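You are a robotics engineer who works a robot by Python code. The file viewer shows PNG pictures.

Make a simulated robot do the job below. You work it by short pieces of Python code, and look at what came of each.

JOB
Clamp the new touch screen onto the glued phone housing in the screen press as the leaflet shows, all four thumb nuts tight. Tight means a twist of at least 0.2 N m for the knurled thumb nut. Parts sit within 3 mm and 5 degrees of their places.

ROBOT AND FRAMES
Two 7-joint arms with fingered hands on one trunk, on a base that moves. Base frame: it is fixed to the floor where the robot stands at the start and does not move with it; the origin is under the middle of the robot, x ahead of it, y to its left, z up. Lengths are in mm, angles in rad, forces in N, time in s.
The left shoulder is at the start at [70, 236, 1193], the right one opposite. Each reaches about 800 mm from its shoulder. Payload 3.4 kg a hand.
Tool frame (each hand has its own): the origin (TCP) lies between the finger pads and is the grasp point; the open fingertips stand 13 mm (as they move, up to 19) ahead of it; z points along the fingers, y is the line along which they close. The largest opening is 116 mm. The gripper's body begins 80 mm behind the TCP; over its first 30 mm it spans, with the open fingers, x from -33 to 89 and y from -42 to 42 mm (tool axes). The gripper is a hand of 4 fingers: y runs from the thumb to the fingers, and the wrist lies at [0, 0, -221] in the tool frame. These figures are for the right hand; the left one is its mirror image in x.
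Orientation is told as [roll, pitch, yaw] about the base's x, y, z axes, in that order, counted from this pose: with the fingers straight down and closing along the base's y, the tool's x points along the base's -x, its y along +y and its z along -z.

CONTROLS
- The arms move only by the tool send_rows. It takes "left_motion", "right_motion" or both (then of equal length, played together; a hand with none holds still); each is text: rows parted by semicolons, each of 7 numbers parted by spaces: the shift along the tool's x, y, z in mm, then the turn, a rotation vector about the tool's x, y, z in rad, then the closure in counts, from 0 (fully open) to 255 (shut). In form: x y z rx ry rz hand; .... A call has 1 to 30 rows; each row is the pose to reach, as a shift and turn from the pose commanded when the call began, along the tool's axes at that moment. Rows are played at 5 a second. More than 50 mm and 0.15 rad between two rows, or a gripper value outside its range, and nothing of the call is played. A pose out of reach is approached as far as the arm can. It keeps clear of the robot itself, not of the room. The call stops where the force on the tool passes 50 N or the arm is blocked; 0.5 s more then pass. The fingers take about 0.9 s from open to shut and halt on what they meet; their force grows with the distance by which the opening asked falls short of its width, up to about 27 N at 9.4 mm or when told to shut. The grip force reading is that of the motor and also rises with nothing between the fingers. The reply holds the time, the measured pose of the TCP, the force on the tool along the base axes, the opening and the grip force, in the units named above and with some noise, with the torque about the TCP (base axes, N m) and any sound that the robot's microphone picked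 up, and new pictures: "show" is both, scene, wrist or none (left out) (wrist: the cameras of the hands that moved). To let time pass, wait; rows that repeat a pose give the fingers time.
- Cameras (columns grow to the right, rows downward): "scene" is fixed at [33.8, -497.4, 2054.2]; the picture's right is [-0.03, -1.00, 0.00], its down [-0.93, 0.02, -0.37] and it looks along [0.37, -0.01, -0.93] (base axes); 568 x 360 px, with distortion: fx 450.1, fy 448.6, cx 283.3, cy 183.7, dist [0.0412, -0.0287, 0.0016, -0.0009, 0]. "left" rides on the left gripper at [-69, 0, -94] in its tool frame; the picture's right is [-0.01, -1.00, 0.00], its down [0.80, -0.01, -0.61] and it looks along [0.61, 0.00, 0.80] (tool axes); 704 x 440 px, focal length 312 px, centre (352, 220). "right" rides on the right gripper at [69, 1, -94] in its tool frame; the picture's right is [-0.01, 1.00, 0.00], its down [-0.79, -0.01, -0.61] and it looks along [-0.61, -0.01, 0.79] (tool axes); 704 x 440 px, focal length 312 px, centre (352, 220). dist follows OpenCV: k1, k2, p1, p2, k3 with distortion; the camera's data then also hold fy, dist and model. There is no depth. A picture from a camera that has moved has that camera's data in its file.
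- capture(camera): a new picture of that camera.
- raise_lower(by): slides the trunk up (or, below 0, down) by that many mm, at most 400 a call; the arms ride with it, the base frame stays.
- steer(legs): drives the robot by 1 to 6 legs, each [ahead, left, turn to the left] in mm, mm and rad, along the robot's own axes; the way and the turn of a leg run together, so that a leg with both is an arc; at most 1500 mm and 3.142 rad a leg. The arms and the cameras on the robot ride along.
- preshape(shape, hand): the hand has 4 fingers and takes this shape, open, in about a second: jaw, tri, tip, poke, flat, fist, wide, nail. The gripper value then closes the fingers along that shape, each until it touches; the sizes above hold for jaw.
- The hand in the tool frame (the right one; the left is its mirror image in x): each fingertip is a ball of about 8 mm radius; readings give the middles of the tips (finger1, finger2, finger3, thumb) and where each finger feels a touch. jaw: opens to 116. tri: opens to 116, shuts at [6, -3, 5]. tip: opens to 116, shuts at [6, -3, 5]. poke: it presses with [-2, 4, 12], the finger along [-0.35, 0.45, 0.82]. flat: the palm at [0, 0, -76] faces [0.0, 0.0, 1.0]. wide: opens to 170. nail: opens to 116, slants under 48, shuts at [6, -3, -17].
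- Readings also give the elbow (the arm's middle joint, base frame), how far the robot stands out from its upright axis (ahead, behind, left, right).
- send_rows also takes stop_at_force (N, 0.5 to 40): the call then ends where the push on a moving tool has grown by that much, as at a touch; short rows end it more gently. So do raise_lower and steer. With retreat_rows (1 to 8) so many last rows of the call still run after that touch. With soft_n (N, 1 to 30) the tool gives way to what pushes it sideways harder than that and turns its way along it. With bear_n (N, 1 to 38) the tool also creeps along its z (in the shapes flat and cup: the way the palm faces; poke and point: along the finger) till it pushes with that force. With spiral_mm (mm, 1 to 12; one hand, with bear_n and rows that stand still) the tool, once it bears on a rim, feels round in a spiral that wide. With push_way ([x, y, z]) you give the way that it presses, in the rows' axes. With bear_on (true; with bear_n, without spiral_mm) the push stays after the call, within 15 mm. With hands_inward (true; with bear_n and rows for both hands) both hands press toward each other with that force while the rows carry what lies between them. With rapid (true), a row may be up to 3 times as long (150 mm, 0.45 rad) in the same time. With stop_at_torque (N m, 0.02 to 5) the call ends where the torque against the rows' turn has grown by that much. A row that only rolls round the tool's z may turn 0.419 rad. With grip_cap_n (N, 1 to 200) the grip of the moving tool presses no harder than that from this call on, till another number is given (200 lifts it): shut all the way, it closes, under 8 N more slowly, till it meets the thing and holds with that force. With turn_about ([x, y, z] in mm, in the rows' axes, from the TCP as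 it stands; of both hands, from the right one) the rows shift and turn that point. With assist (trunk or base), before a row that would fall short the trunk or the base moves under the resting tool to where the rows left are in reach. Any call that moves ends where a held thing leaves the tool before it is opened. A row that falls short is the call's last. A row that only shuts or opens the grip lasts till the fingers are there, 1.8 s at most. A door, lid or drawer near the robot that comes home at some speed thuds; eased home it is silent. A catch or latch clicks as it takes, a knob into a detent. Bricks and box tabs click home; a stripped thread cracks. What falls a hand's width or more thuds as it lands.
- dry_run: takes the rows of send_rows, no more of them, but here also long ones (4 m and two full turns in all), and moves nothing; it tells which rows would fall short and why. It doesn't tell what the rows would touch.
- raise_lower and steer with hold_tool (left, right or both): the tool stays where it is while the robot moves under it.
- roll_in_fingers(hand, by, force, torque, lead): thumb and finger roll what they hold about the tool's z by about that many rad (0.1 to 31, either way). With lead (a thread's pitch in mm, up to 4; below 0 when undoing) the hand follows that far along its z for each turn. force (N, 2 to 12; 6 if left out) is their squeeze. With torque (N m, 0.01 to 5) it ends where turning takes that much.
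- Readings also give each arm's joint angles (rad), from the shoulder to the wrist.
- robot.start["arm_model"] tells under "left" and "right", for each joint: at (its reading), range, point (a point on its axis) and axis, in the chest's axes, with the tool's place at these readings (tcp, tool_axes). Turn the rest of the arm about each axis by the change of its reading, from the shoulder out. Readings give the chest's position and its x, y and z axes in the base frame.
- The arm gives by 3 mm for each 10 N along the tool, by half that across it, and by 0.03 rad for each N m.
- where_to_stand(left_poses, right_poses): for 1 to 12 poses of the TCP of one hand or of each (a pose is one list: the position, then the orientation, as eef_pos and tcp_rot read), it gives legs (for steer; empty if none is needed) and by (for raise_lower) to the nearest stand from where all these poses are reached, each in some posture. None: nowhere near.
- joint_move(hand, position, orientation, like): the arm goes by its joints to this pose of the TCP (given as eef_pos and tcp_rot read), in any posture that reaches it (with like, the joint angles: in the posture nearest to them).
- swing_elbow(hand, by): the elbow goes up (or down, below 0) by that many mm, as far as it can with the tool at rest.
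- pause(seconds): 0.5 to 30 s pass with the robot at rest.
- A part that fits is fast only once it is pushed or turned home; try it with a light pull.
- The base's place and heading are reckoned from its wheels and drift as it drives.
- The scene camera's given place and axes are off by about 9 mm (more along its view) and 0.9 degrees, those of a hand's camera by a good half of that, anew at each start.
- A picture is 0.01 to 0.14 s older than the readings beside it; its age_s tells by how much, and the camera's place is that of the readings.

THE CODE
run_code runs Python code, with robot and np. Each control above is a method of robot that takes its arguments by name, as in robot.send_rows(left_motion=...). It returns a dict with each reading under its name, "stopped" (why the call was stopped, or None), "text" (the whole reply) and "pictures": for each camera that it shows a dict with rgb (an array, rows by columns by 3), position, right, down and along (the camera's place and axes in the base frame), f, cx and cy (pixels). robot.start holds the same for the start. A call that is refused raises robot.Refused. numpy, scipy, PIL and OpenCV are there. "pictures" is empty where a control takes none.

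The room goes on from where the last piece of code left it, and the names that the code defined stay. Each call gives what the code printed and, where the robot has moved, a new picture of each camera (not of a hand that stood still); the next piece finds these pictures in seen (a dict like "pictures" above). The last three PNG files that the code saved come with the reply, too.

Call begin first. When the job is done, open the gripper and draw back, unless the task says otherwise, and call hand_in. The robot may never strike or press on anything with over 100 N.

Request:
begin()

```text
The code runs in /workdir/runs/start0.
time_s: 0.0
left_eef_pos: [506.0, 120.1, 1045.4]
left_tcp_rot: [-0.001, 0.003, 0.001]
left_force: [-0.4, 0.1, -0.8]
left_torque: [0.02, 0.0, -0.02]
left_finger_gap: 115.7
left_grasp_force: 0.1
left_shape: jaw
left_fingertips: [[-18.2, 65.8, 5.3], [18.3, 66.2, 5.8], [19.3, -65.9, 4.9], [-19.0, -66.2, 5.0]]
left_joint angles: [1.641, 0.552, -1.436, 1.541, -1.518, 1.742, -0.574]
left_elbow: [316.7, 355.1, 1211.1]
right_eef_pos: [384.9, -278.4, 1029.7]
right_tcp_rot: [0.0, 0.001, -0.001]
right_force: [0.0, -0.8, -0.4]
right_torque: [-0.01, -0.02, -0.01]
right_finger_gap: 116.0
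right_grasp_force: 0.1
right_shape: jaw
right_fingertips: [[19.1, 66.6, 4.8], [-18.5, 66.3, 4.6], [-18.8, -66.3, 5.2], [19.7, -66.7, 5.0]]
right_joint angles: [0.871, 1.117, -0.581, 2.175, 1.513, -2.009, -0.672]
right_elbow: [187.3, -476.3, 1125.6]
trunk travel left (down, up): [-700.0, 240.0]
robot x, y, heading: [-0.2, -1.2, -0.001]
stands out: [602.0, 263.0, 423.0, 552.0]
chest position: [3.6, 0.0, 1193.1]
chest axes: [[1.0, 0.0, -0.0028], [0.0, 1.0, 0.0007], [0.0028, -0.0007, 1.0]]
at 0 s; pictures: scene, right, left
```

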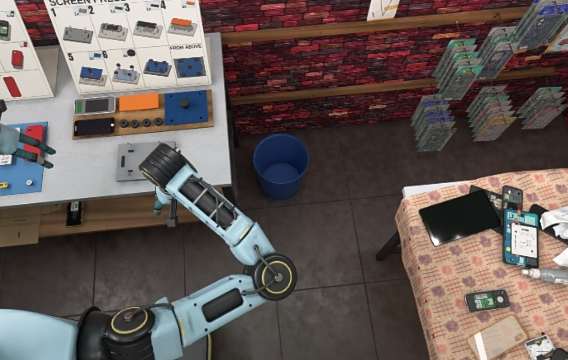

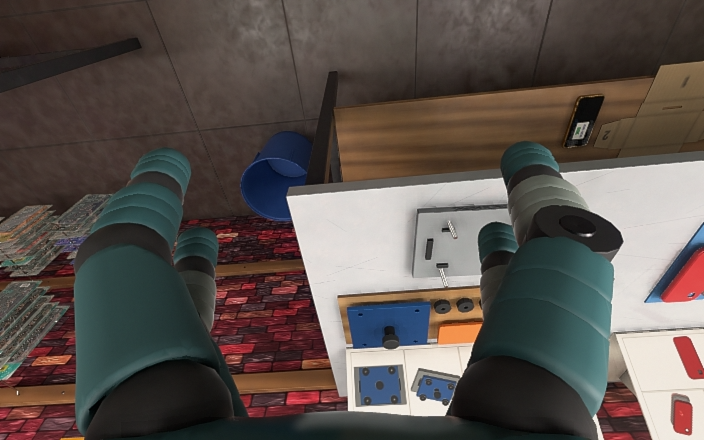

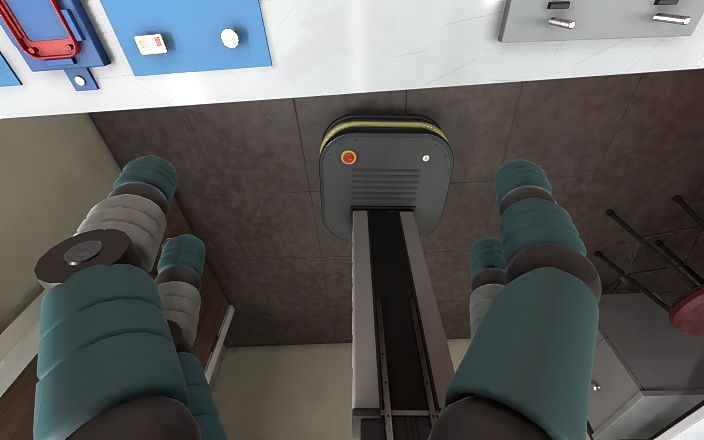

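```python
from PIL import Image
import cv2
S=robot.start
print(S.keys())
for k,p in S['pictures'].items():
    print(k,{a:(b if a!='rgb' else b.shape) for a,b in p.items()})
im=Image.fromarray(S['pictures']['scene']['rgb']).crop((0,0,284,230)).resize((1420,1150),Image.LANCZOS); im.save('a.png')
print(S['arm_model'])
```

```text
dict_keys(['stopped', 'text', 'time_s', 'left_eef_pos', 'left_tcp_rot', 'left_force', 'left_torque', 'left_finger_gap', 'left_grasp_force', 'left_shape', 'left_fingertips', 'left_joint angles', 'left_elbow', 'right_eef_pos', 'right_tcp_rot', 'right_force', 'right_torque', 'right_finger_gap', 'right_grasp_force', 'right_shape', 'right_fingertips', 'right_joint angles', 'right_elbow', 'trunk travel left (down, up)', 'robot x, y, heading', 'stands out', 'chest position', 'chest axes', 'pictures', 'arm_model'])
scene {'position': array([  33.8, -497.4, 2054.2]), 'right': array([-0.0264, -0.9997,  0.    ]), 'down': array([-0.9275,  0.0245, -0.373 ]), 'along': array([ 0.3729, -0.0099, -0.9278]), 'f': 450.1, 'cx': 283.3, 'cy': 183.7, 'fy': 448.6, 'dist': array([ 0.0412, -0.0287,  0.0016, -0.0009,  0.    ]), 'model': 'radial', 'age_s': 0.052, 'rgb': (360, 568, 3)}
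right {'position': array([ 314.9, -278.5, 1124.1]), 'right': array([9.1e-03, 1.0e+00, 4.0e-04]), 'down': array([ 0.7963, -0.0075,  0.6049]), 'along': array([ 0.6049, -0.0052, -0.7963]), 'f': 311.6, 'cx': 352.0, 'cy': 220.0, 'age_s': 0.038, 'rgb': (440, 704, 3)}
left {'position': array([ 576.3,  119. , 1138.9]), 'right': array([ 0.0082, -1.    , -0.001 ]), 'down': array([-0.7942, -0.0072,  0.6077]), 'along': array([-0.6076, -0.0041, -0.7942]), 'f': 311.6, 'cx': 352.0, 'cy': 220.0, 'age_s': 0.028, 'rgb': (440, 704, 3)}
{'left': {'at': [1.63991, 0.55222, -1.43641, 1.54078, -1.51756, 1.74201, -0.57369], 'range': [[-1.15192, 2.96706], [-0.40143, 2.56563], [-2.56563, 2.56563], [0.03491, 2.51327], [-2.86234, 2.86234], [-2.00713, 2.00713], [-3.00197, 3.00197]], 'point': [[66.7, 170.0, 0.2], [66.7, 236.9, 0.1], [136.4, 279.9, 5.1], [313.6, 356.1, 21.7], [389.3, 291.5, 40.1], [499.5, 120.8, 75.8], [499.8, 120.7, 20.8]], 'axis': [[0.0, -1.0, 0.0007], [-0.0718, 0.0007, 0.9974], [-0.8492, -0.5245, -0.0608], [0.1412, -0.1147, -0.9833], [-0.5341, 0.8275, -0.1732], [0.8399, 0.5427, 0.0033], [-0.0043, 0.0006, 1.0]], 'slides': [False, False, False, False, False, False, False], 'tcp': [500.5, 120.6, -145.6], 'tool_axes': [[-1.0, 0.0, -0.0043], [0.0, 1.0, -0.0006], [0.0043, -0.0006, -1.0]]}, 'right': {'at': [0.87022, 1.11631, -0.58154, 2.17538, 1.5132, -2.00852, -0.67178], 'range': [[-1.15192, 2.96706], [-0.40143, 2.56563], [-2.56563, 2.56563], [0.03491, 2.51327], [-2.86234, 2.86234], [-2.00713, 2.00713], [-3.00197, 3.00197]], 'point': [[66.7, -168.4, 0.4], [66.7, -235.3, 0.4], [94.3, -309.0, -22.7], [184.9, -474.2, -67.3], [262.3, -422.5, -27.3], [378.3, -276.1, 60.5], [378.5, -276.2, 5.5]], 'axis': [[0.0, -1.0, 0.0007], [-0.6425, -0.0005, -0.7663], [0.3364, -0.8987, -0.2815], [-0.2223, -0.3662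, 0.9036], [0.5617, 0.7094, 0.4257], [0.7828, -0.6223, 0.0041], [0.0045, -0.001, -1.0]], 'slides': [False, False, False, False, False, False, False], 'tcp': [379.2, -276.4, -160.9], 'tool_axes': [[-1.0, -0.0002, -0.0045], [-0.0002, 1.0, -0.001], [0.0045, -0.001, -1.0]]}}
at 0 s; pictures: a.png
```

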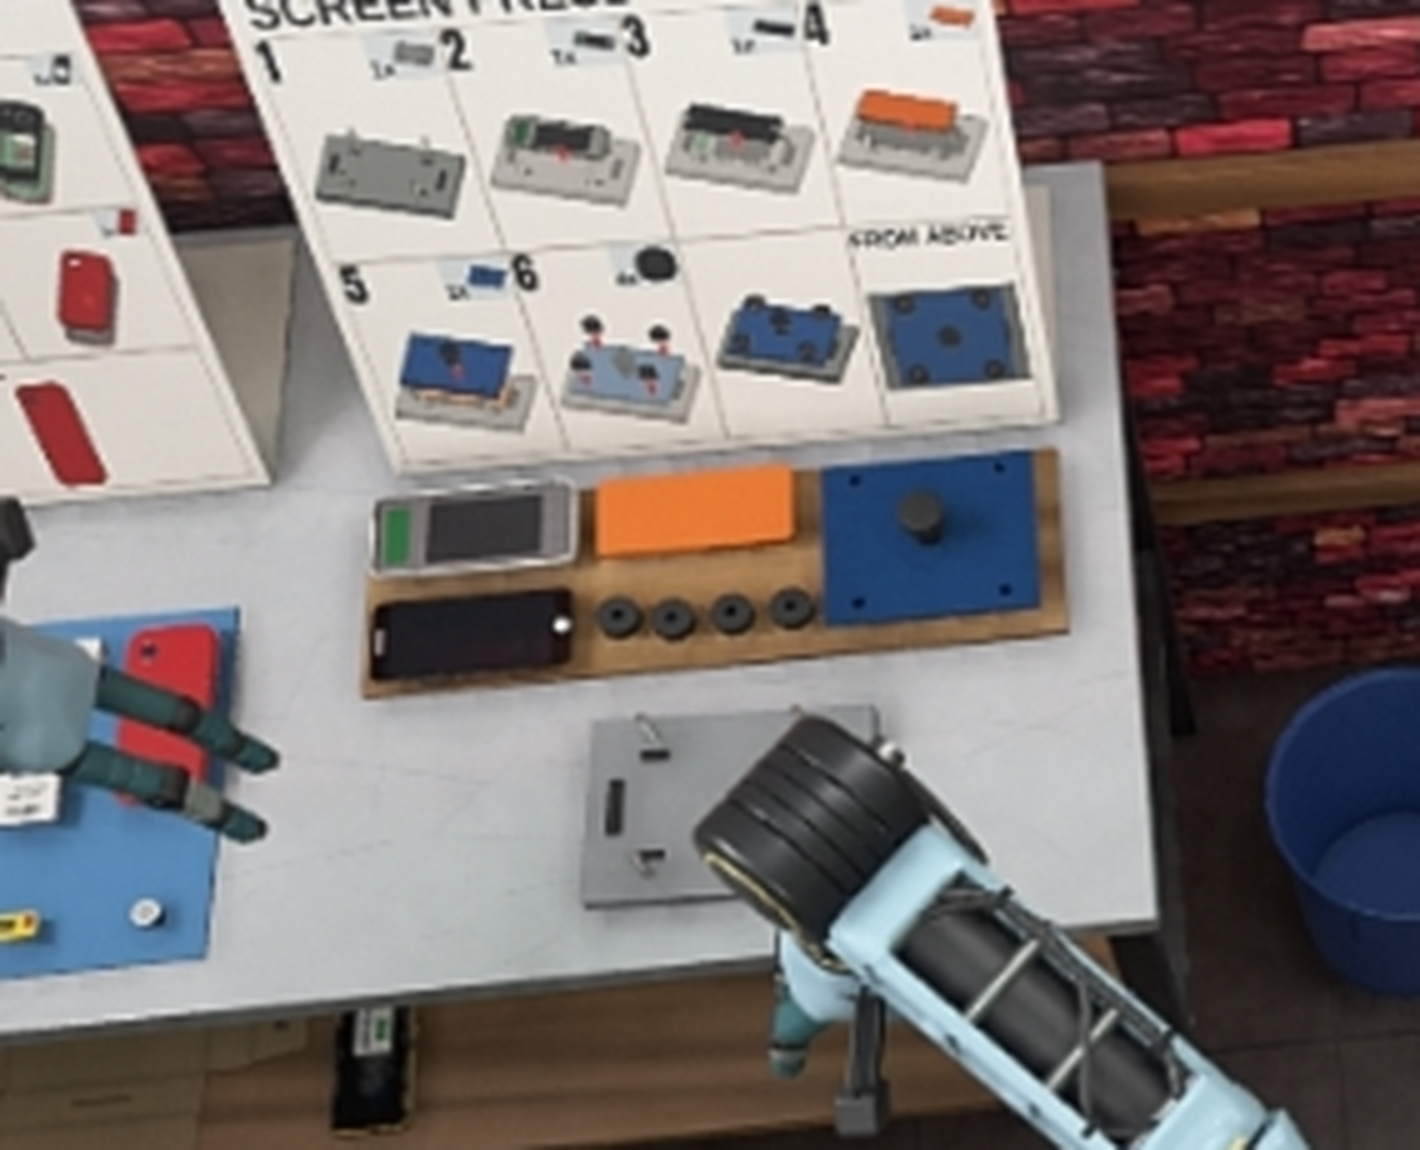

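```python
from scipy.spatial.transform import Rotation as Rot
np.set_printoptions(precision=3,suppress=True,linewidth=150)
R0=np.diag([-1.,1,-1])
def RM(rpy): return Rot.from_euler('xyz',rpy).as_matrix()@R0
def RPY(R): return Rot.from_matrix(R@R0.T).as_euler('xyz')
def ray(p,u,v):
    if 'dist' in p:
        K=np.array([[p['f'],0,p['cx']],[0,p['fy'],p['cy']],[0,0,1]])
        x,y=cv2.undistortPoints(np.array([[[u,v]]],float),K,np.array(p['dist']))[0,0]
    else: x,y=(u-p['cx'])/p['f'],(v-p['cy'])/p['f']
    d=x*p['right']+y*p['down']+p['along']
    return np.array(p['position'],float),d/np.linalg.norm(d)
def onz(p,u,v,z):
    o,d=ray(p,u,v); return o+d*(z-o[2])/d[2]
def tri(*obs):
    A=np.zeros((3,3));b=np.zeros(3);rs=[]
    for p,u,v in obs:
        o,d=ray(p,u,v);M=np.eye(3)-np.outer(d,d);A+=M;b+=M@o;rs.append((o,M))
    X=np.linalg.solve(A,b)
    return X,[round(float(np.linalg.norm(M@(X-o))),1) for o,M in rs]
def proj(p,X):
    d=np.array(X,float)-p['position']
    z=d@p['along']
    return np.array([p['cx']+p['f']*(d@p['right'])/z,p['cy']+p['f']*(d@p['down'])/z])
P=S['pictures']
print(tri((P['scene'],184.5,102.5),(P['right'],390,340)))
print(tri((P['scene'],231,184),(P['right'],287,195)))
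print(tri((P['scene'],117,180.5),(P['left'],499,40)))
print(tri((P['scene'],29.5,182.5),(P['left'],230,38)))
print(tri((P['scene'],213.5,126),(P['right'],338,296)))
```

```text
(array([ 819.598, -209.405,  814.341]), [6.4, 6.4])
(array([ 535.057, -358.154,  793.737]), [9.2, 9.2])
(array([543.915, -17.098, 822.536]), [9.5, 9.5])
(array([540.338, 215.205, 851.176]), [1.9, 1.9])
(array([ 751.073, -299.23 ,  774.721]), [8.4, 8.4])
at 0 s; pictures: none, as the robot has not moved
```

```python
st=dict(S); GR={'left':0,'right':0}
def upd(r):
    global st
    st={**st,**{k:v for k,v in r.items() if k!='pictures'}}
    return r
def pose(h): return np.array(st[h+'_eef_pos'],float),RM(st[h+'_tcp_rot'])
def rows_to(h,pos=None,R=None,grip=None,step=35,astep=0.12,nmin=1,hold=0):
    p0,Rr=pose(h)
    pos=p0 if pos is None else np.array(pos,float)
    R=Rr if R is None else (RM(R) if np.ndim(R)==1 else R)
    d=Rr.T@(pos-p0); rv=Rot.from_matrix(Rr.T@R).as_rotvec()
    n=int(max(nmin,np.ceil(np.linalg.norm(d)/step),np.ceil(np.linalg.norm(rv)/astep)))
    g=GR[h] if grip is None else grip
    rows=[list(d*i/n)+list(rv*i/n)+[g] for i in range(1,n+1)]
    rows+= [rows[-1]]*hold
    return rows
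def fmt(rows): return '; '.join(' '.join('%.4f'%x for x in r[:6])+' %d'%round(r[6]) for r in rows)
def brief(h,r=None):
    r=r or st
    print(h,'t',r['time_s'],'pos',r[h+'_eef_pos'],'rot',r[h+'_tcp_rot'],'F',r[h+'_force'],'T',r[h+'_torque'],'gap',r[h+'_finger_gap'],'gf',r[h+'_grasp_force'],'stopped',r.get('stopped'))
def send(h,rows,quiet=False,**kw):
    r=upd(robot.send_rows(**{h+'_motion':fmt(rows)},**kw)); GR[h]=rows[-1][6]
    if not quiet: brief(h,r)
    return r
def go(h,pos=None,R=None,grip=None,step=35,astep=0.12,nmin=1,hold=0,**kw):
    rows=rows_to(h,pos,R,grip,step,astep,nmin,hold)
    assert len(rows)<=30,len(rows)
    return send(h,rows,**kw)
def dry(h,pos,R=None):
    r=robot.dry_run(**{h+'_motion':fmt(rows_to(h,pos,R))}); print(r['text'])
def cap(c):
    r=robot.capture(camera=c); upd(r); return r['pictures'][c]
def save(p,name='a.png',box=None,s=2,rot=False):
    im=Image.fromarray(p['rgb'] if isinstance(p,dict) else p)
    if box: im=im.crop(box)
    im=im.resize((int(im.width*s),int(im.height*s)),Image.LANCZOS)
    if rot: im=im.rotate(180)
    im.save(name)
dry('right',[700,-150,1050],[0,-0.5,0])
```

```text
every row is in reach
right fingertips at the last pose, as now bent (base frame): [[684.0, -82.0, 1037.0], [718.0, -82.0, 1056.0], [718.0, -214.0, 1056.0], [685.0, -214.0, 1038.0]]
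at 0 s; pictures: scene
```

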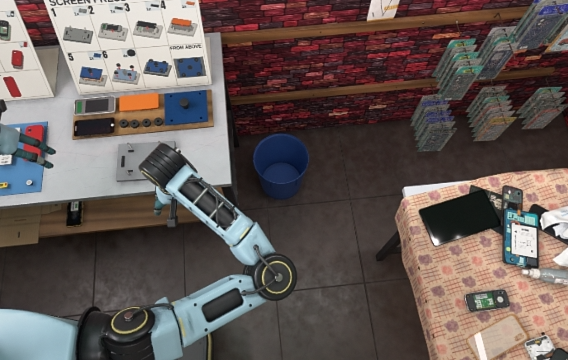

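```python
r=go('right',[700,-130,1050],[0,-0.4,0])
p1=cap('right'); save(p1,rot=True,s=2)
```

```text
right t 3.3 pos [698.9, -127.7, 1052.5] rot [-0.005, -0.402, -0.001] F [-0.3, -0.3, -0.1] T [-0.01, 0.03, 0.02] gap 116.0 gf 0.1 stopped None
at 3 s; pictures: scene, right, a.png
```

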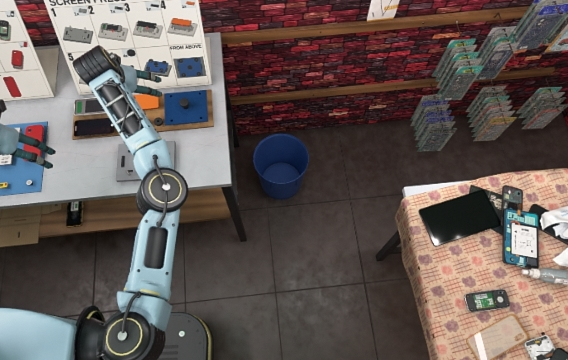

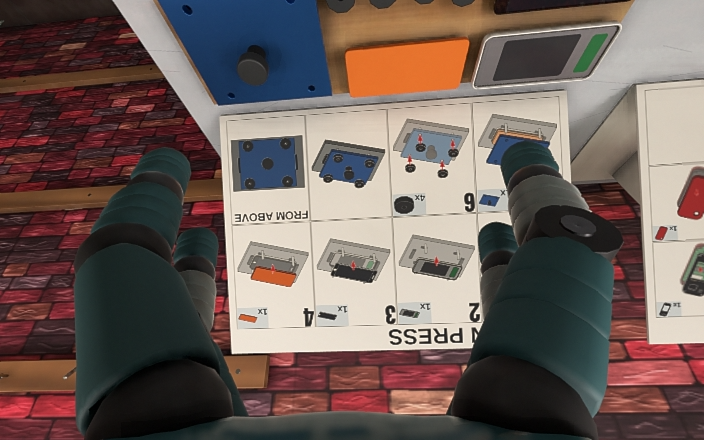

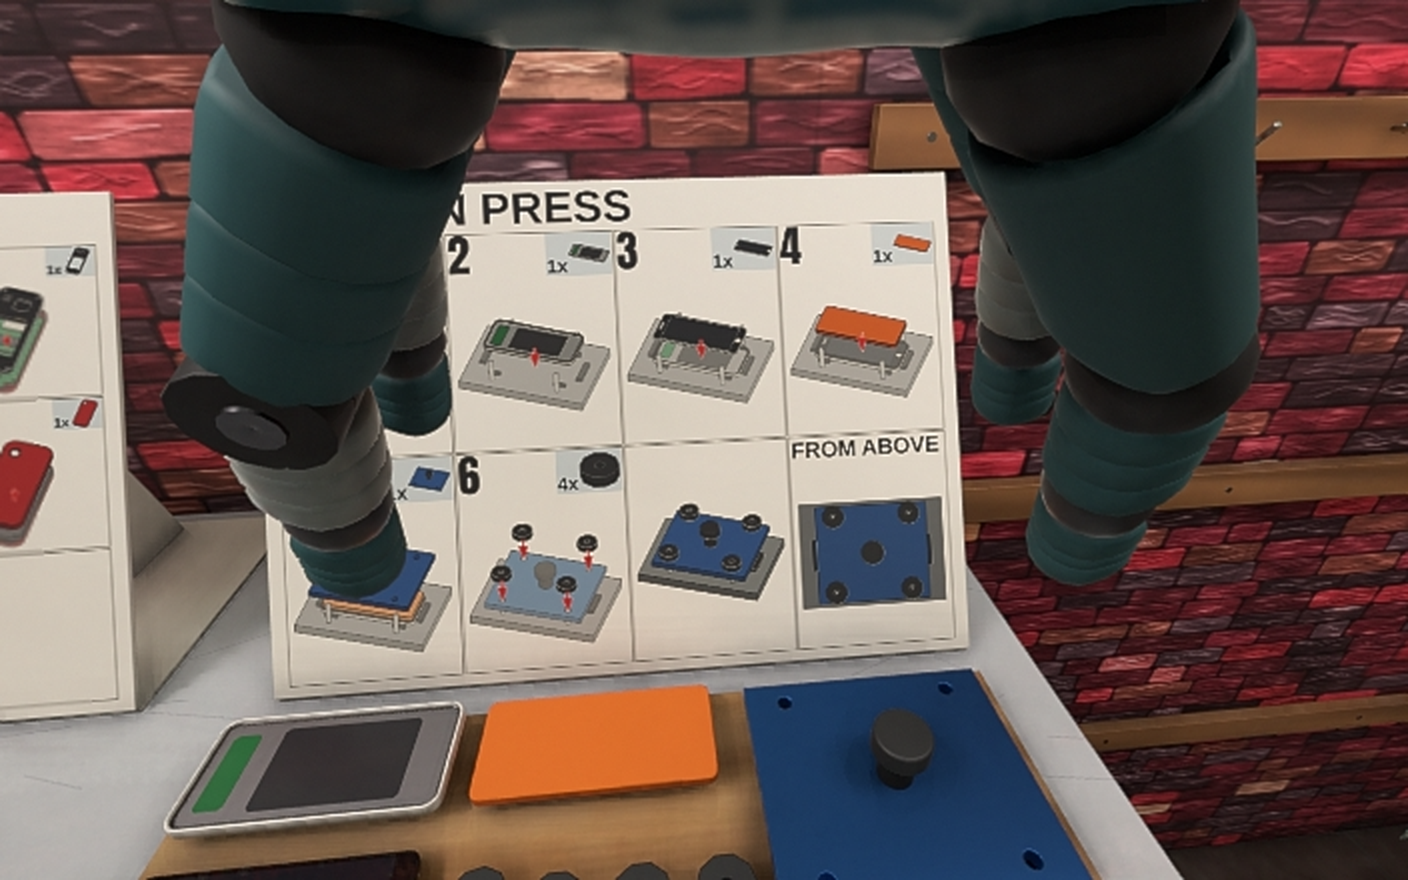

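```python
print(tri((P['scene'],211.5,84),(p1,220,117)))
print(tri((P['scene'],78,94.5),(p1,567,91)))
print(tri((P['scene'],128,7),(p1,391,315)))
print(tri((P['right'],390,340),(p1,252,70)))
print(tri((P['right'],422,308),(p1,312,88)))
print(tri((P['right'],440,324),(p1,346,50)))
save(p1,box=(220,100,580,350),s=4,rot=True)
```

```text
(array([ 874.906, -290.395,  817.036]), [10.3, 10.3])
(array([913.466, 187.03 , 719.289]), [7.4, 7.4])
(array([1018.365,  -75.212, 1018.855]), [4.3, 4.3])
(array([ 782.91 , -222.473,  837.755]), [3.1, 3.1])
(array([ 842.522, -162.66 ,  754.249]), [28.2, 28.2])
(array([ 784.428, -133.   ,  805.999]), [2.3, 2.3])
at 3 s; pictures: a.png
```

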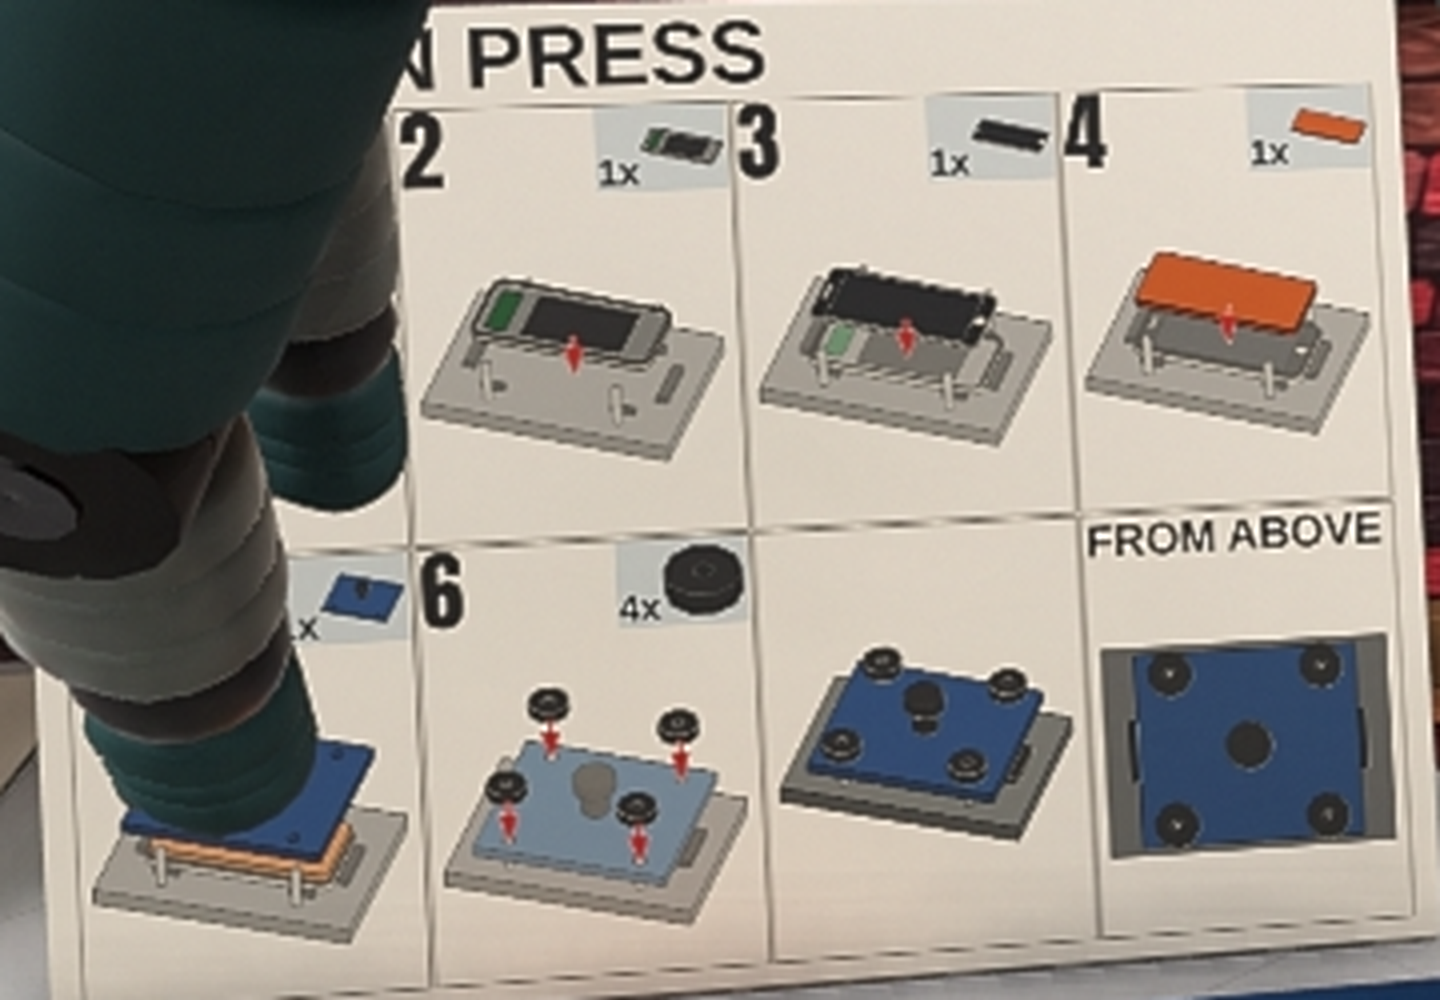

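```python
dry('right',[810,-40,1000],[0,-0.5,0])
r=go('right',[810,-40,1000],[0,-0.5,0])
p2=cap('right'); save(p2,rot=True,s=2)
```

```text
right hand would fall short: row 2, 3, 4, 5 (row 2: the arm is stretched; short by 21.0 mm and 0.017 rad; no clear posture reaches the last pose from here; it does with the base 200.0 mm ahead and 0.0 to the left; with assist the robot looks for a place from which the rows are in reach)
right fingertips at the last pose, as now bent (base frame): [[795.0, 26.0, 986.0], [828.0, 26.0, 1004.0], [829.0, -106.0, 1003.0], [795.0, -106.0, 985.0]]
right t 4.5 pos [727.5, -103.9, 1037.4] rot [-0.003, -0.426, -0.002] F [0.1, 0.2, 0.1] T [0.0, 0.02, 0.01] gap 116.0 gf 0.0 stopped None
at 4 s; pictures: scene, right, a.png
```

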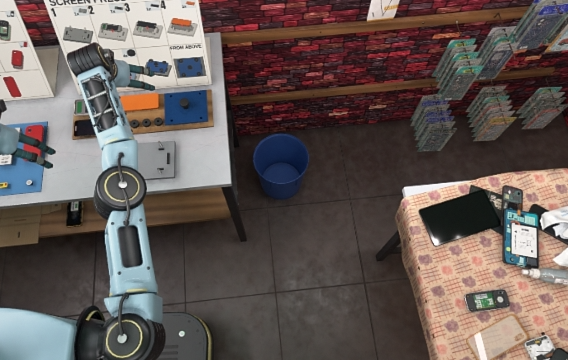

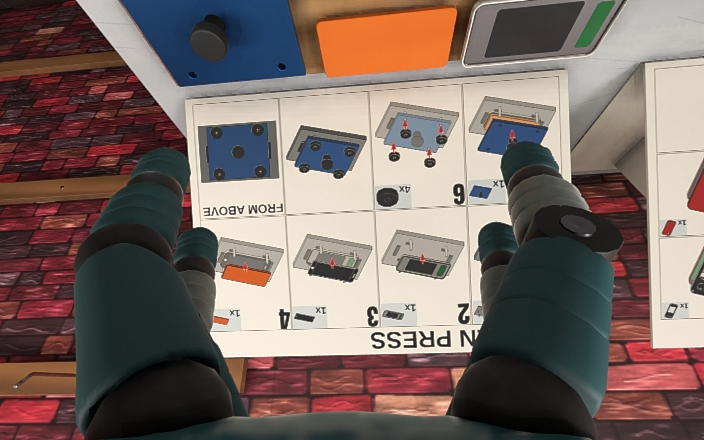

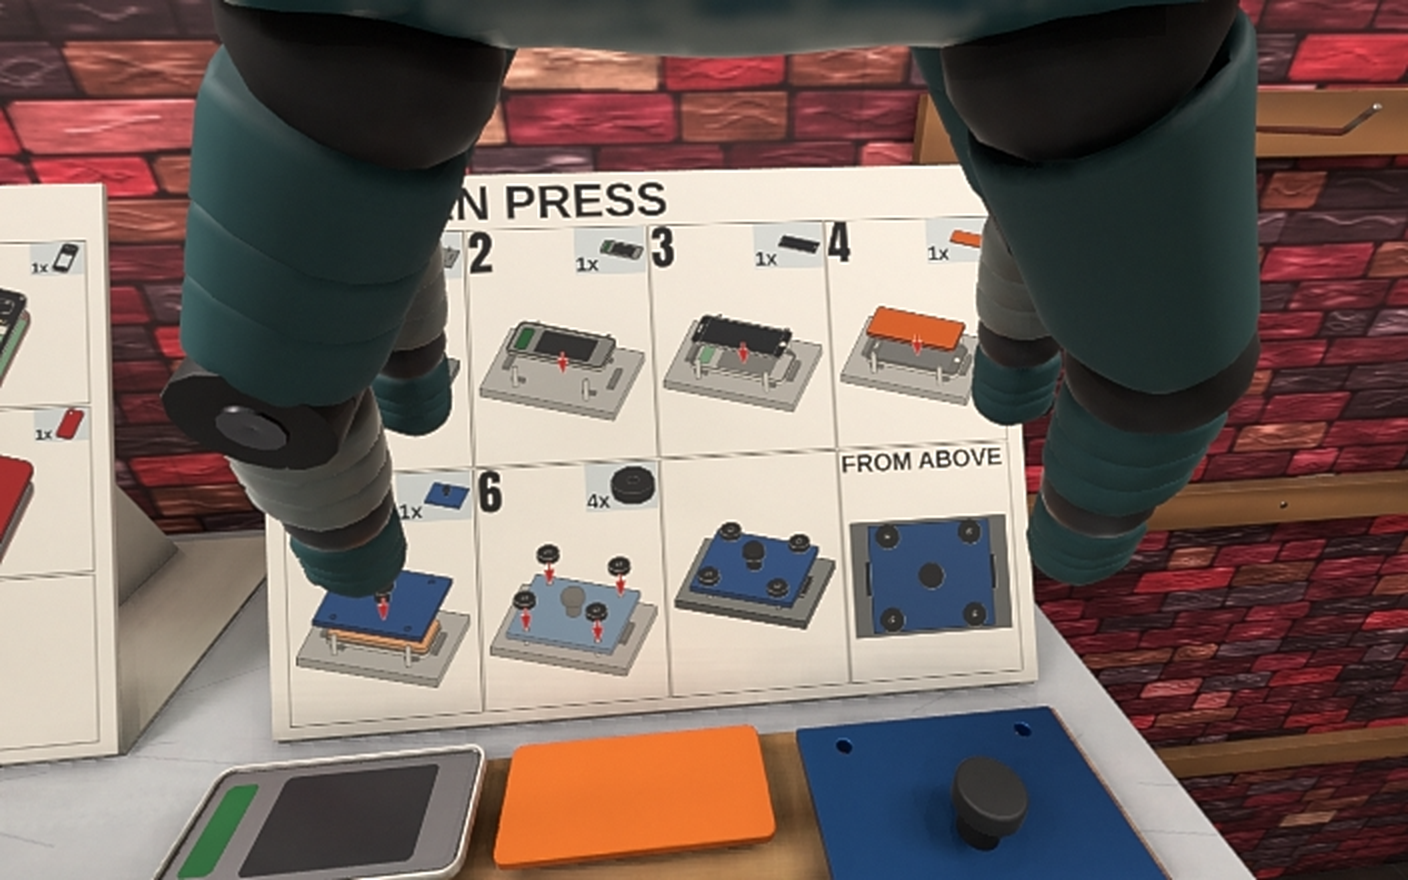

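```python
r=go('right',[560,-130,1000],[0,0.25,0])
p3=cap('right'); save(p3,rot=True,s=2)
ps=cap('scene')
for z in (150,250,300): print(z,onz(P['left'],385,116,z),onz(ps,175,313,z))
print('table edge',onz(P['left'],0,119,790),onz(P['left'],703,68,790))
for z in (200,300,400): print('shelf',z,onz(P['right'],335,108,z),onz(P['right'],640,77,z),onz(ps,225,215,z),onz(ps,40,236,z))
print('leg',onz(ps,243,240,0),onz(P['right'],333,72,0))
r=robot.where_to_stand(right_poses=[[810,30,810,0,0,1.57],[730,30,810,0,0,1.57],[790,-220,830,0,0,0],[600,-110,830,0,0,1.57]])
print(r['text'])
```

```text
right t 6.3 pos [560.8, -133.1, 999.4] rot [0.005, 0.246, 0.008] F [0.3, 0.0, -0.2] T [0.01, 0.0, -0.03] gap 116.0 gf 0.1 stopped None
150 [237.462  12.286 150.   ] [243.284 -63.064 150.   ]
250 [271.727  23.078 250.   ] [232.283 -85.874 250.   ]
300 [288.859  28.473 300.   ] [226.782 -97.278 300.   ]
table edge [449.632 516.476 790.   ] [ 508.886 -241.17   790.   ]
shelf 200 [ 604.949 -330.515  200.   ] [528.269 515.594 200.   ] [ 639.799 -261.969  200.   ] [569.634 509.542 200.   ]
shelf 300 [ 573.561 -324.887  300.   ] [505.179 429.663 300.   ] [ 607.116 -274.666  300.   ] [540.736 455.236 300.   ]
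shelf 400 [ 542.174 -319.258  400.   ] [482.09  343.731 400.   ] [ 574.434 -287.364  400.   ] [511.837 400.93  400.   ]
leg [ 579.89  -323.455    0.   ] [ 549.473 -343.452    0.   ]
legs: [[300.0, 150.0, 0.0]]
by: -100.0
at 6 s; pictures: scene, right, a.png
```

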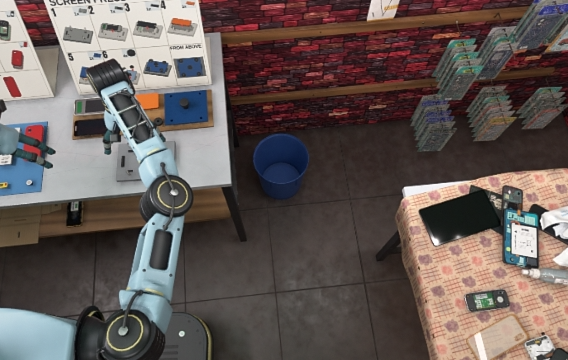

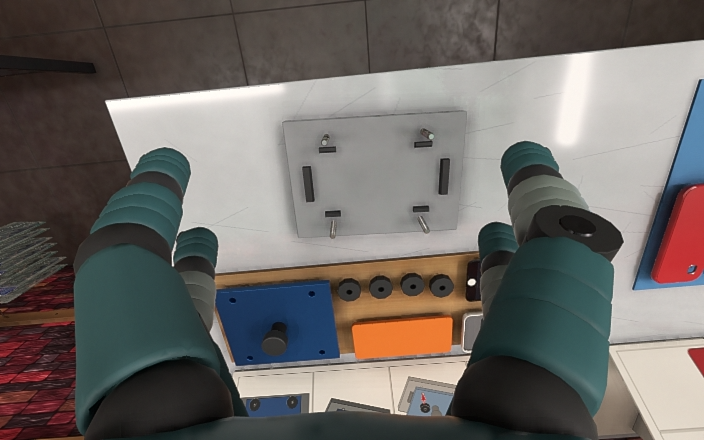

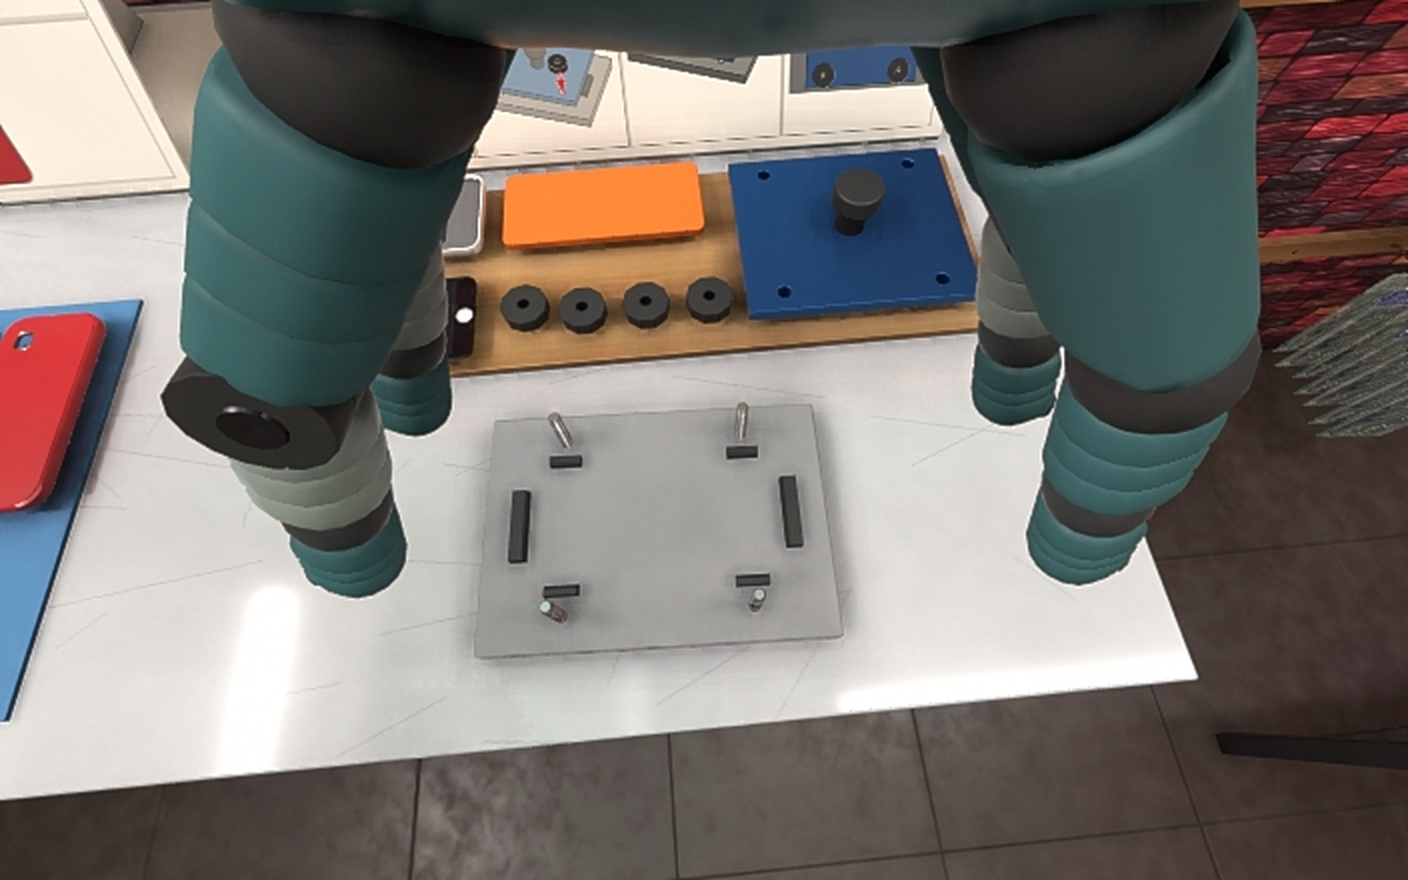

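```python
go('right',[500,-200,1050],[0,0.0,0])
go('left',[450,250,1130],[0,0.0,0])
r=upd(robot.steer(legs=[[0,115,0],[0,0,0.07],[210,0,0]]))
print(r['text'])
```

```text
right t 7.6 pos [498.4, -198.2, 1049.1] rot [0.0, 0.002, 0.001] F [-0.5, -0.1, -0.3] T [0.0, 0.0, 0.01] gap 116.0 gf 0.1 stopped None
left t 9.6 pos [447.8, 251.4, 1130.7] rot [-0.005, -0.003, -0.001] F [0.0, 0.6, 0.4] T [0.02, 0.0, -0.04] gap 115.7 gf 0.1 stopped None
time_s: 13.2
left_eef_pos: [640.0, 412.4, 1131.1]
left_tcp_rot: [-0.003, -0.002, 0.068]
left_force: [-0.7, -0.7, 0.0]
left_torque: [0.01, 0.01, -0.01]
left_finger_gap: 115.7
left_grasp_force: 0.0
left_shape: jaw
left_fingertips: [[-18.2, 65.8, 5.3], [18.3, 66.2, 5.8], [19.3, -65.9, 4.9], [-19.0, -66.2, 5.0]]
left_joint angles: [1.869, 0.986, -1.44, 1.787, -1.319, 1.894, -0.716]
left_elbow: [412.7, 594.0, 1251.1]
right_eef_pos: [721.7, -34.0, 1048.7]
right_tcp_rot: [-0.004, 0.003, 0.071]
right_force: [-0.4, 0.7, -0.1]
right_torque: [0.0, -0.01, -0.01]
right_finger_gap: 116.0
right_grasp_force: 0.0
right_shape: jaw
right_fingertips: [[19.1, 66.6, 4.8], [-18.5, 66.3, 4.6], [-18.8, -66.3, 5.2], [19.7, -66.7, 5.0]]
right_joint angles: [1.513, 0.761, -1.258, 1.649, 1.548, -1.85, -0.693]
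right_elbow: [522.0, -254.2, 1190.2]
trunk travel left (down, up): [-701.0, 239.0]
robot x, y, heading: [209.8, 127.3, 0.068]
stands out: [550.0, 263.0, 516.0, 477.0]
chest position: [214.1, 130.9, 1193.8]
chest axes: [[0.9976, 0.0689, -0.004], [-0.069, 0.9976, -0.0002], [0.0039, 0.0005, 1.0]]
at 13 s; pictures: scene, right, left
```

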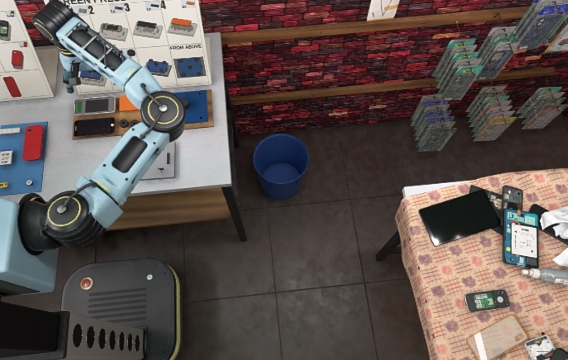

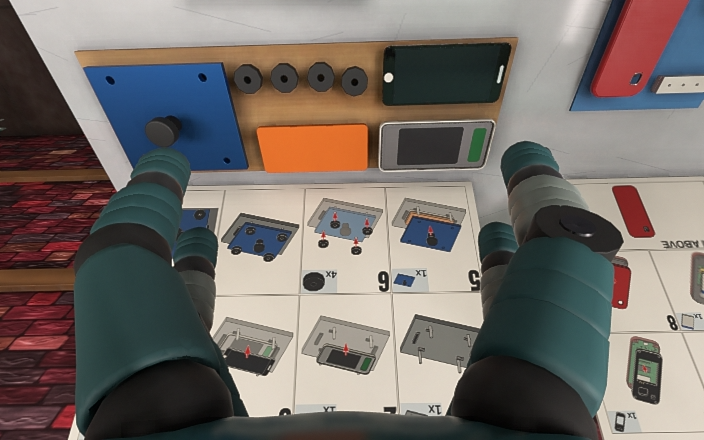

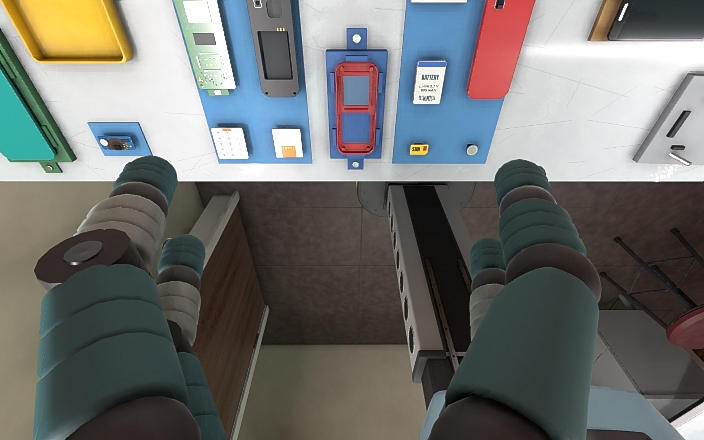

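```python
r=upd(robot.raise_lower(by=-90)); brief('right'); print(st['chest position'])
dry('right',[830,-30,980],[0,-0.5,0.07])
r=go('right',[830,-30,980],[0,-0.5,0.07])
p2=cap('right'); save(p2,rot=True,s=3.5,box=(170,60,560,380))
```

```text
right t 15.1 pos [721.8, -33.1, 960.1] rot [-0.004, 0.001, 0.071] F [0.1, -0.2, -0.7] T [0.01, -0.01, 0.01] gap 116.0 gf 0.1 stopped None
[212.7, 130.2, 1106.8]
every row is in reach
right fingertips at the last pose, as now bent (base frame): [[811.0, 34.0, 966.0], [844.0, 36.0, 984.0], [853.0, -95.0, 984.0], [820.0, -98.0, 966.0]]
right t 16.6 pos [828.6, -29.9, 979.3] rot [-0.004, -0.493, 0.069] F [-0.3, 0.2, 0.4] T [-0.03, -0.03, -0.01] gap 116.0 gf 0.0 stopped None
at 17 s; pictures: scene, right, left, a.png
```

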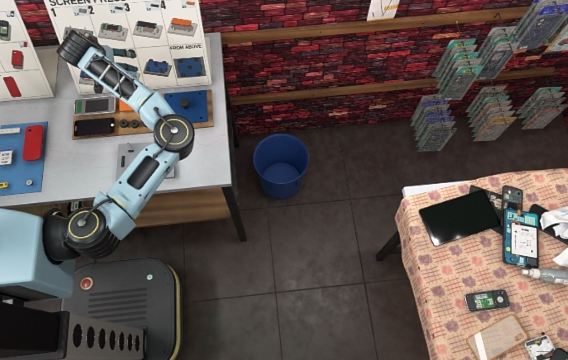

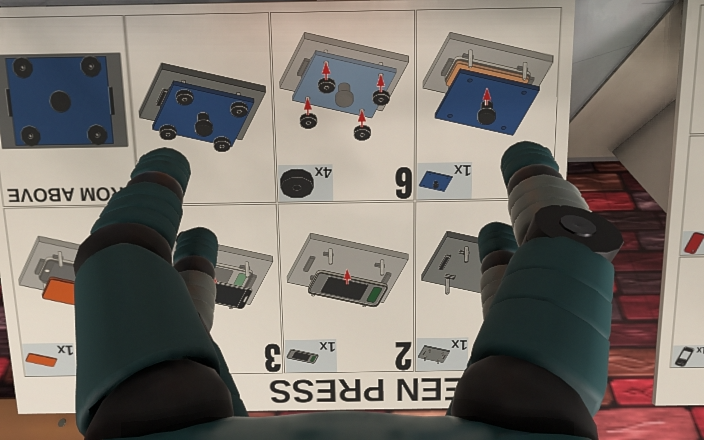

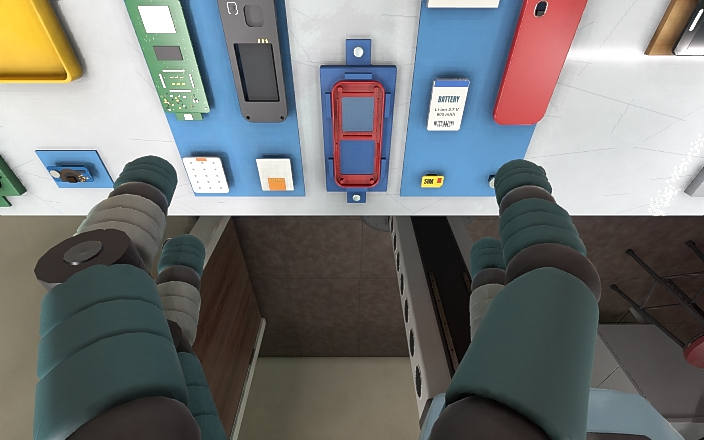

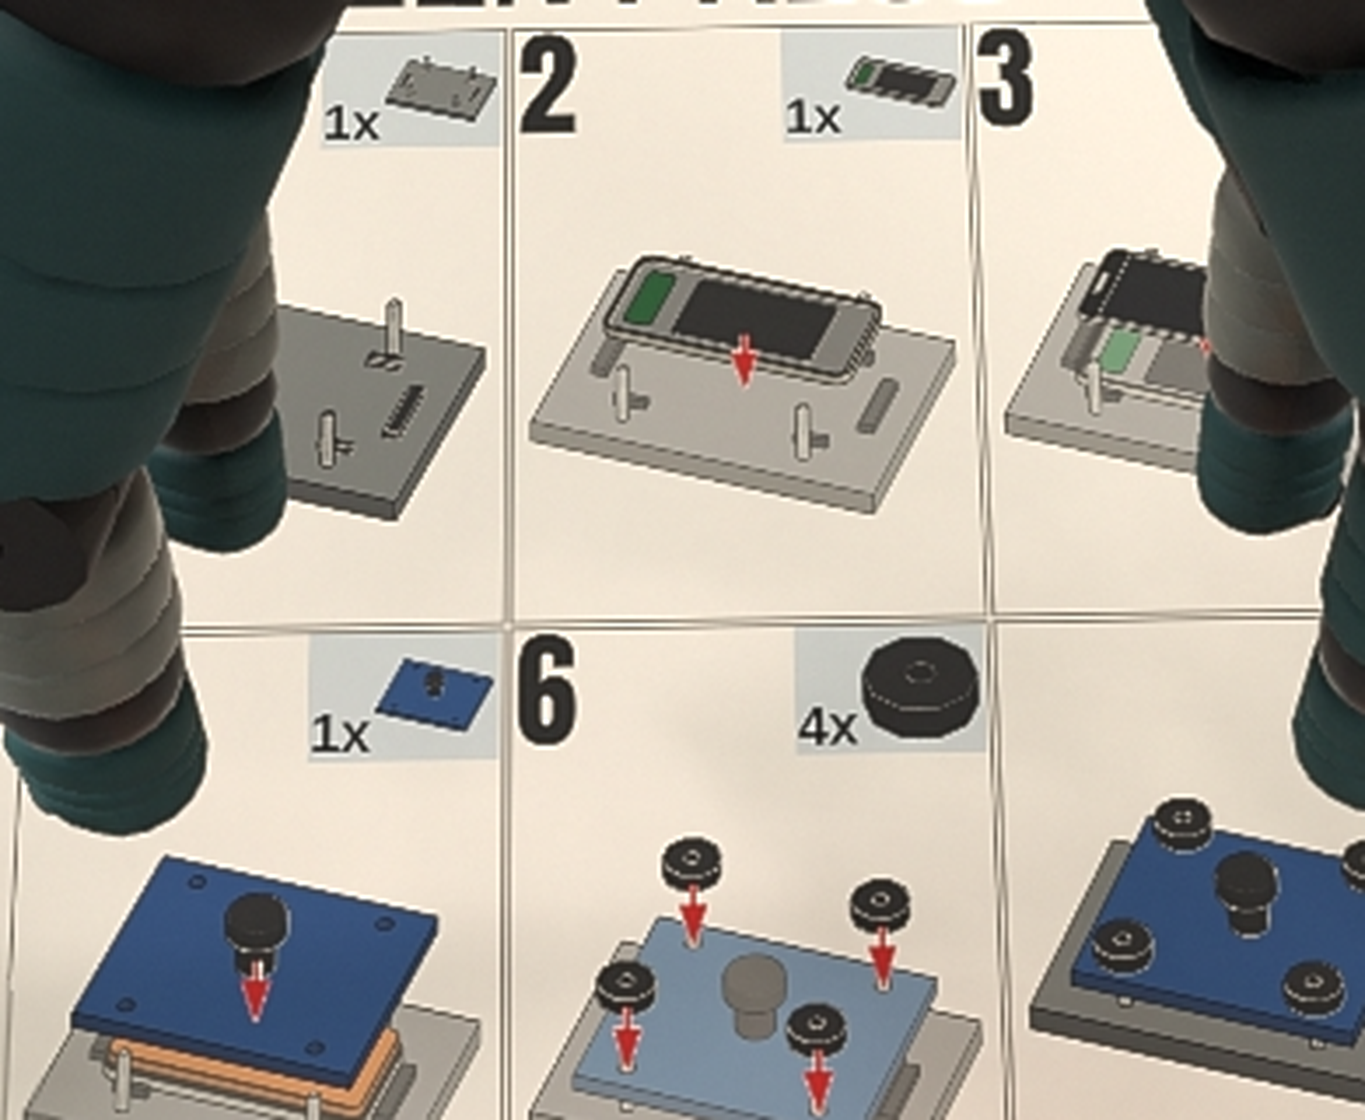

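```python
V=[]
def snap(h='right',n=4,store=True):
    ims=[];ps=[];rs=[];cs=[]
    for i in range(n):
        r=upd(robot.capture(camera=h)); p=r['pictures'][h]
        ims.append(p['rgb'].astype(float)); cs.append(p)
        ps.append(st[h+'_eef_pos']); rs.append(RM(st[h+'_tcp_rot']))
    q=dict(p); q['rgb']=np.clip(np.mean(ims[1:] if n>1 else ims,0)+.5,0,255).astype(np.uint8)
    for k in ('position','right','down','along'): q[k]=np.mean([c[k] for c in cs],0)
    q['tp']=np.mean(ps,0); q['tR']=Rot.from_matrix(rs).mean().as_matrix(); q['sd']=np.std(ps,0)
    if store: V.append(q)
    return q
go('right',[620,-100,930],[0,0.3,0.07],hold=2)
r=robot.capture(camera='right'); print(r.keys()); print(r['text'])
q=snap(); print(q['tp'],q['sd'],RPY(q['tR'])); save(q,'a.png',s=2)
print(q['tR'].T@(q['position']-q['tp']),q['tR'].T@q['right'],q['tR'].T@q['down'],q['tR'].T@q['along'])
```

```text
right t 18.6 pos [619.9, -98.1, 928.8] rot [0.004, 0.297, 0.072] F [0.1, -0.3, 0.3] T [0.01, -0.02, 0.02] gap 116.0 gf 0.1 stopped None
dict_keys(['stopped', 'text', 'taken', 'pictures'])
taken
[619.9 -98.1 928.8] [0. 0. 0.] [0.004 0.297 0.072]
[ 69.969  -1.111 -94.987] [-0.009  1.    -0.   ] [-0.794 -0.008 -0.607] [-0.607 -0.005  0.794]
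at 19 s; pictures: scene, right, a.png
```

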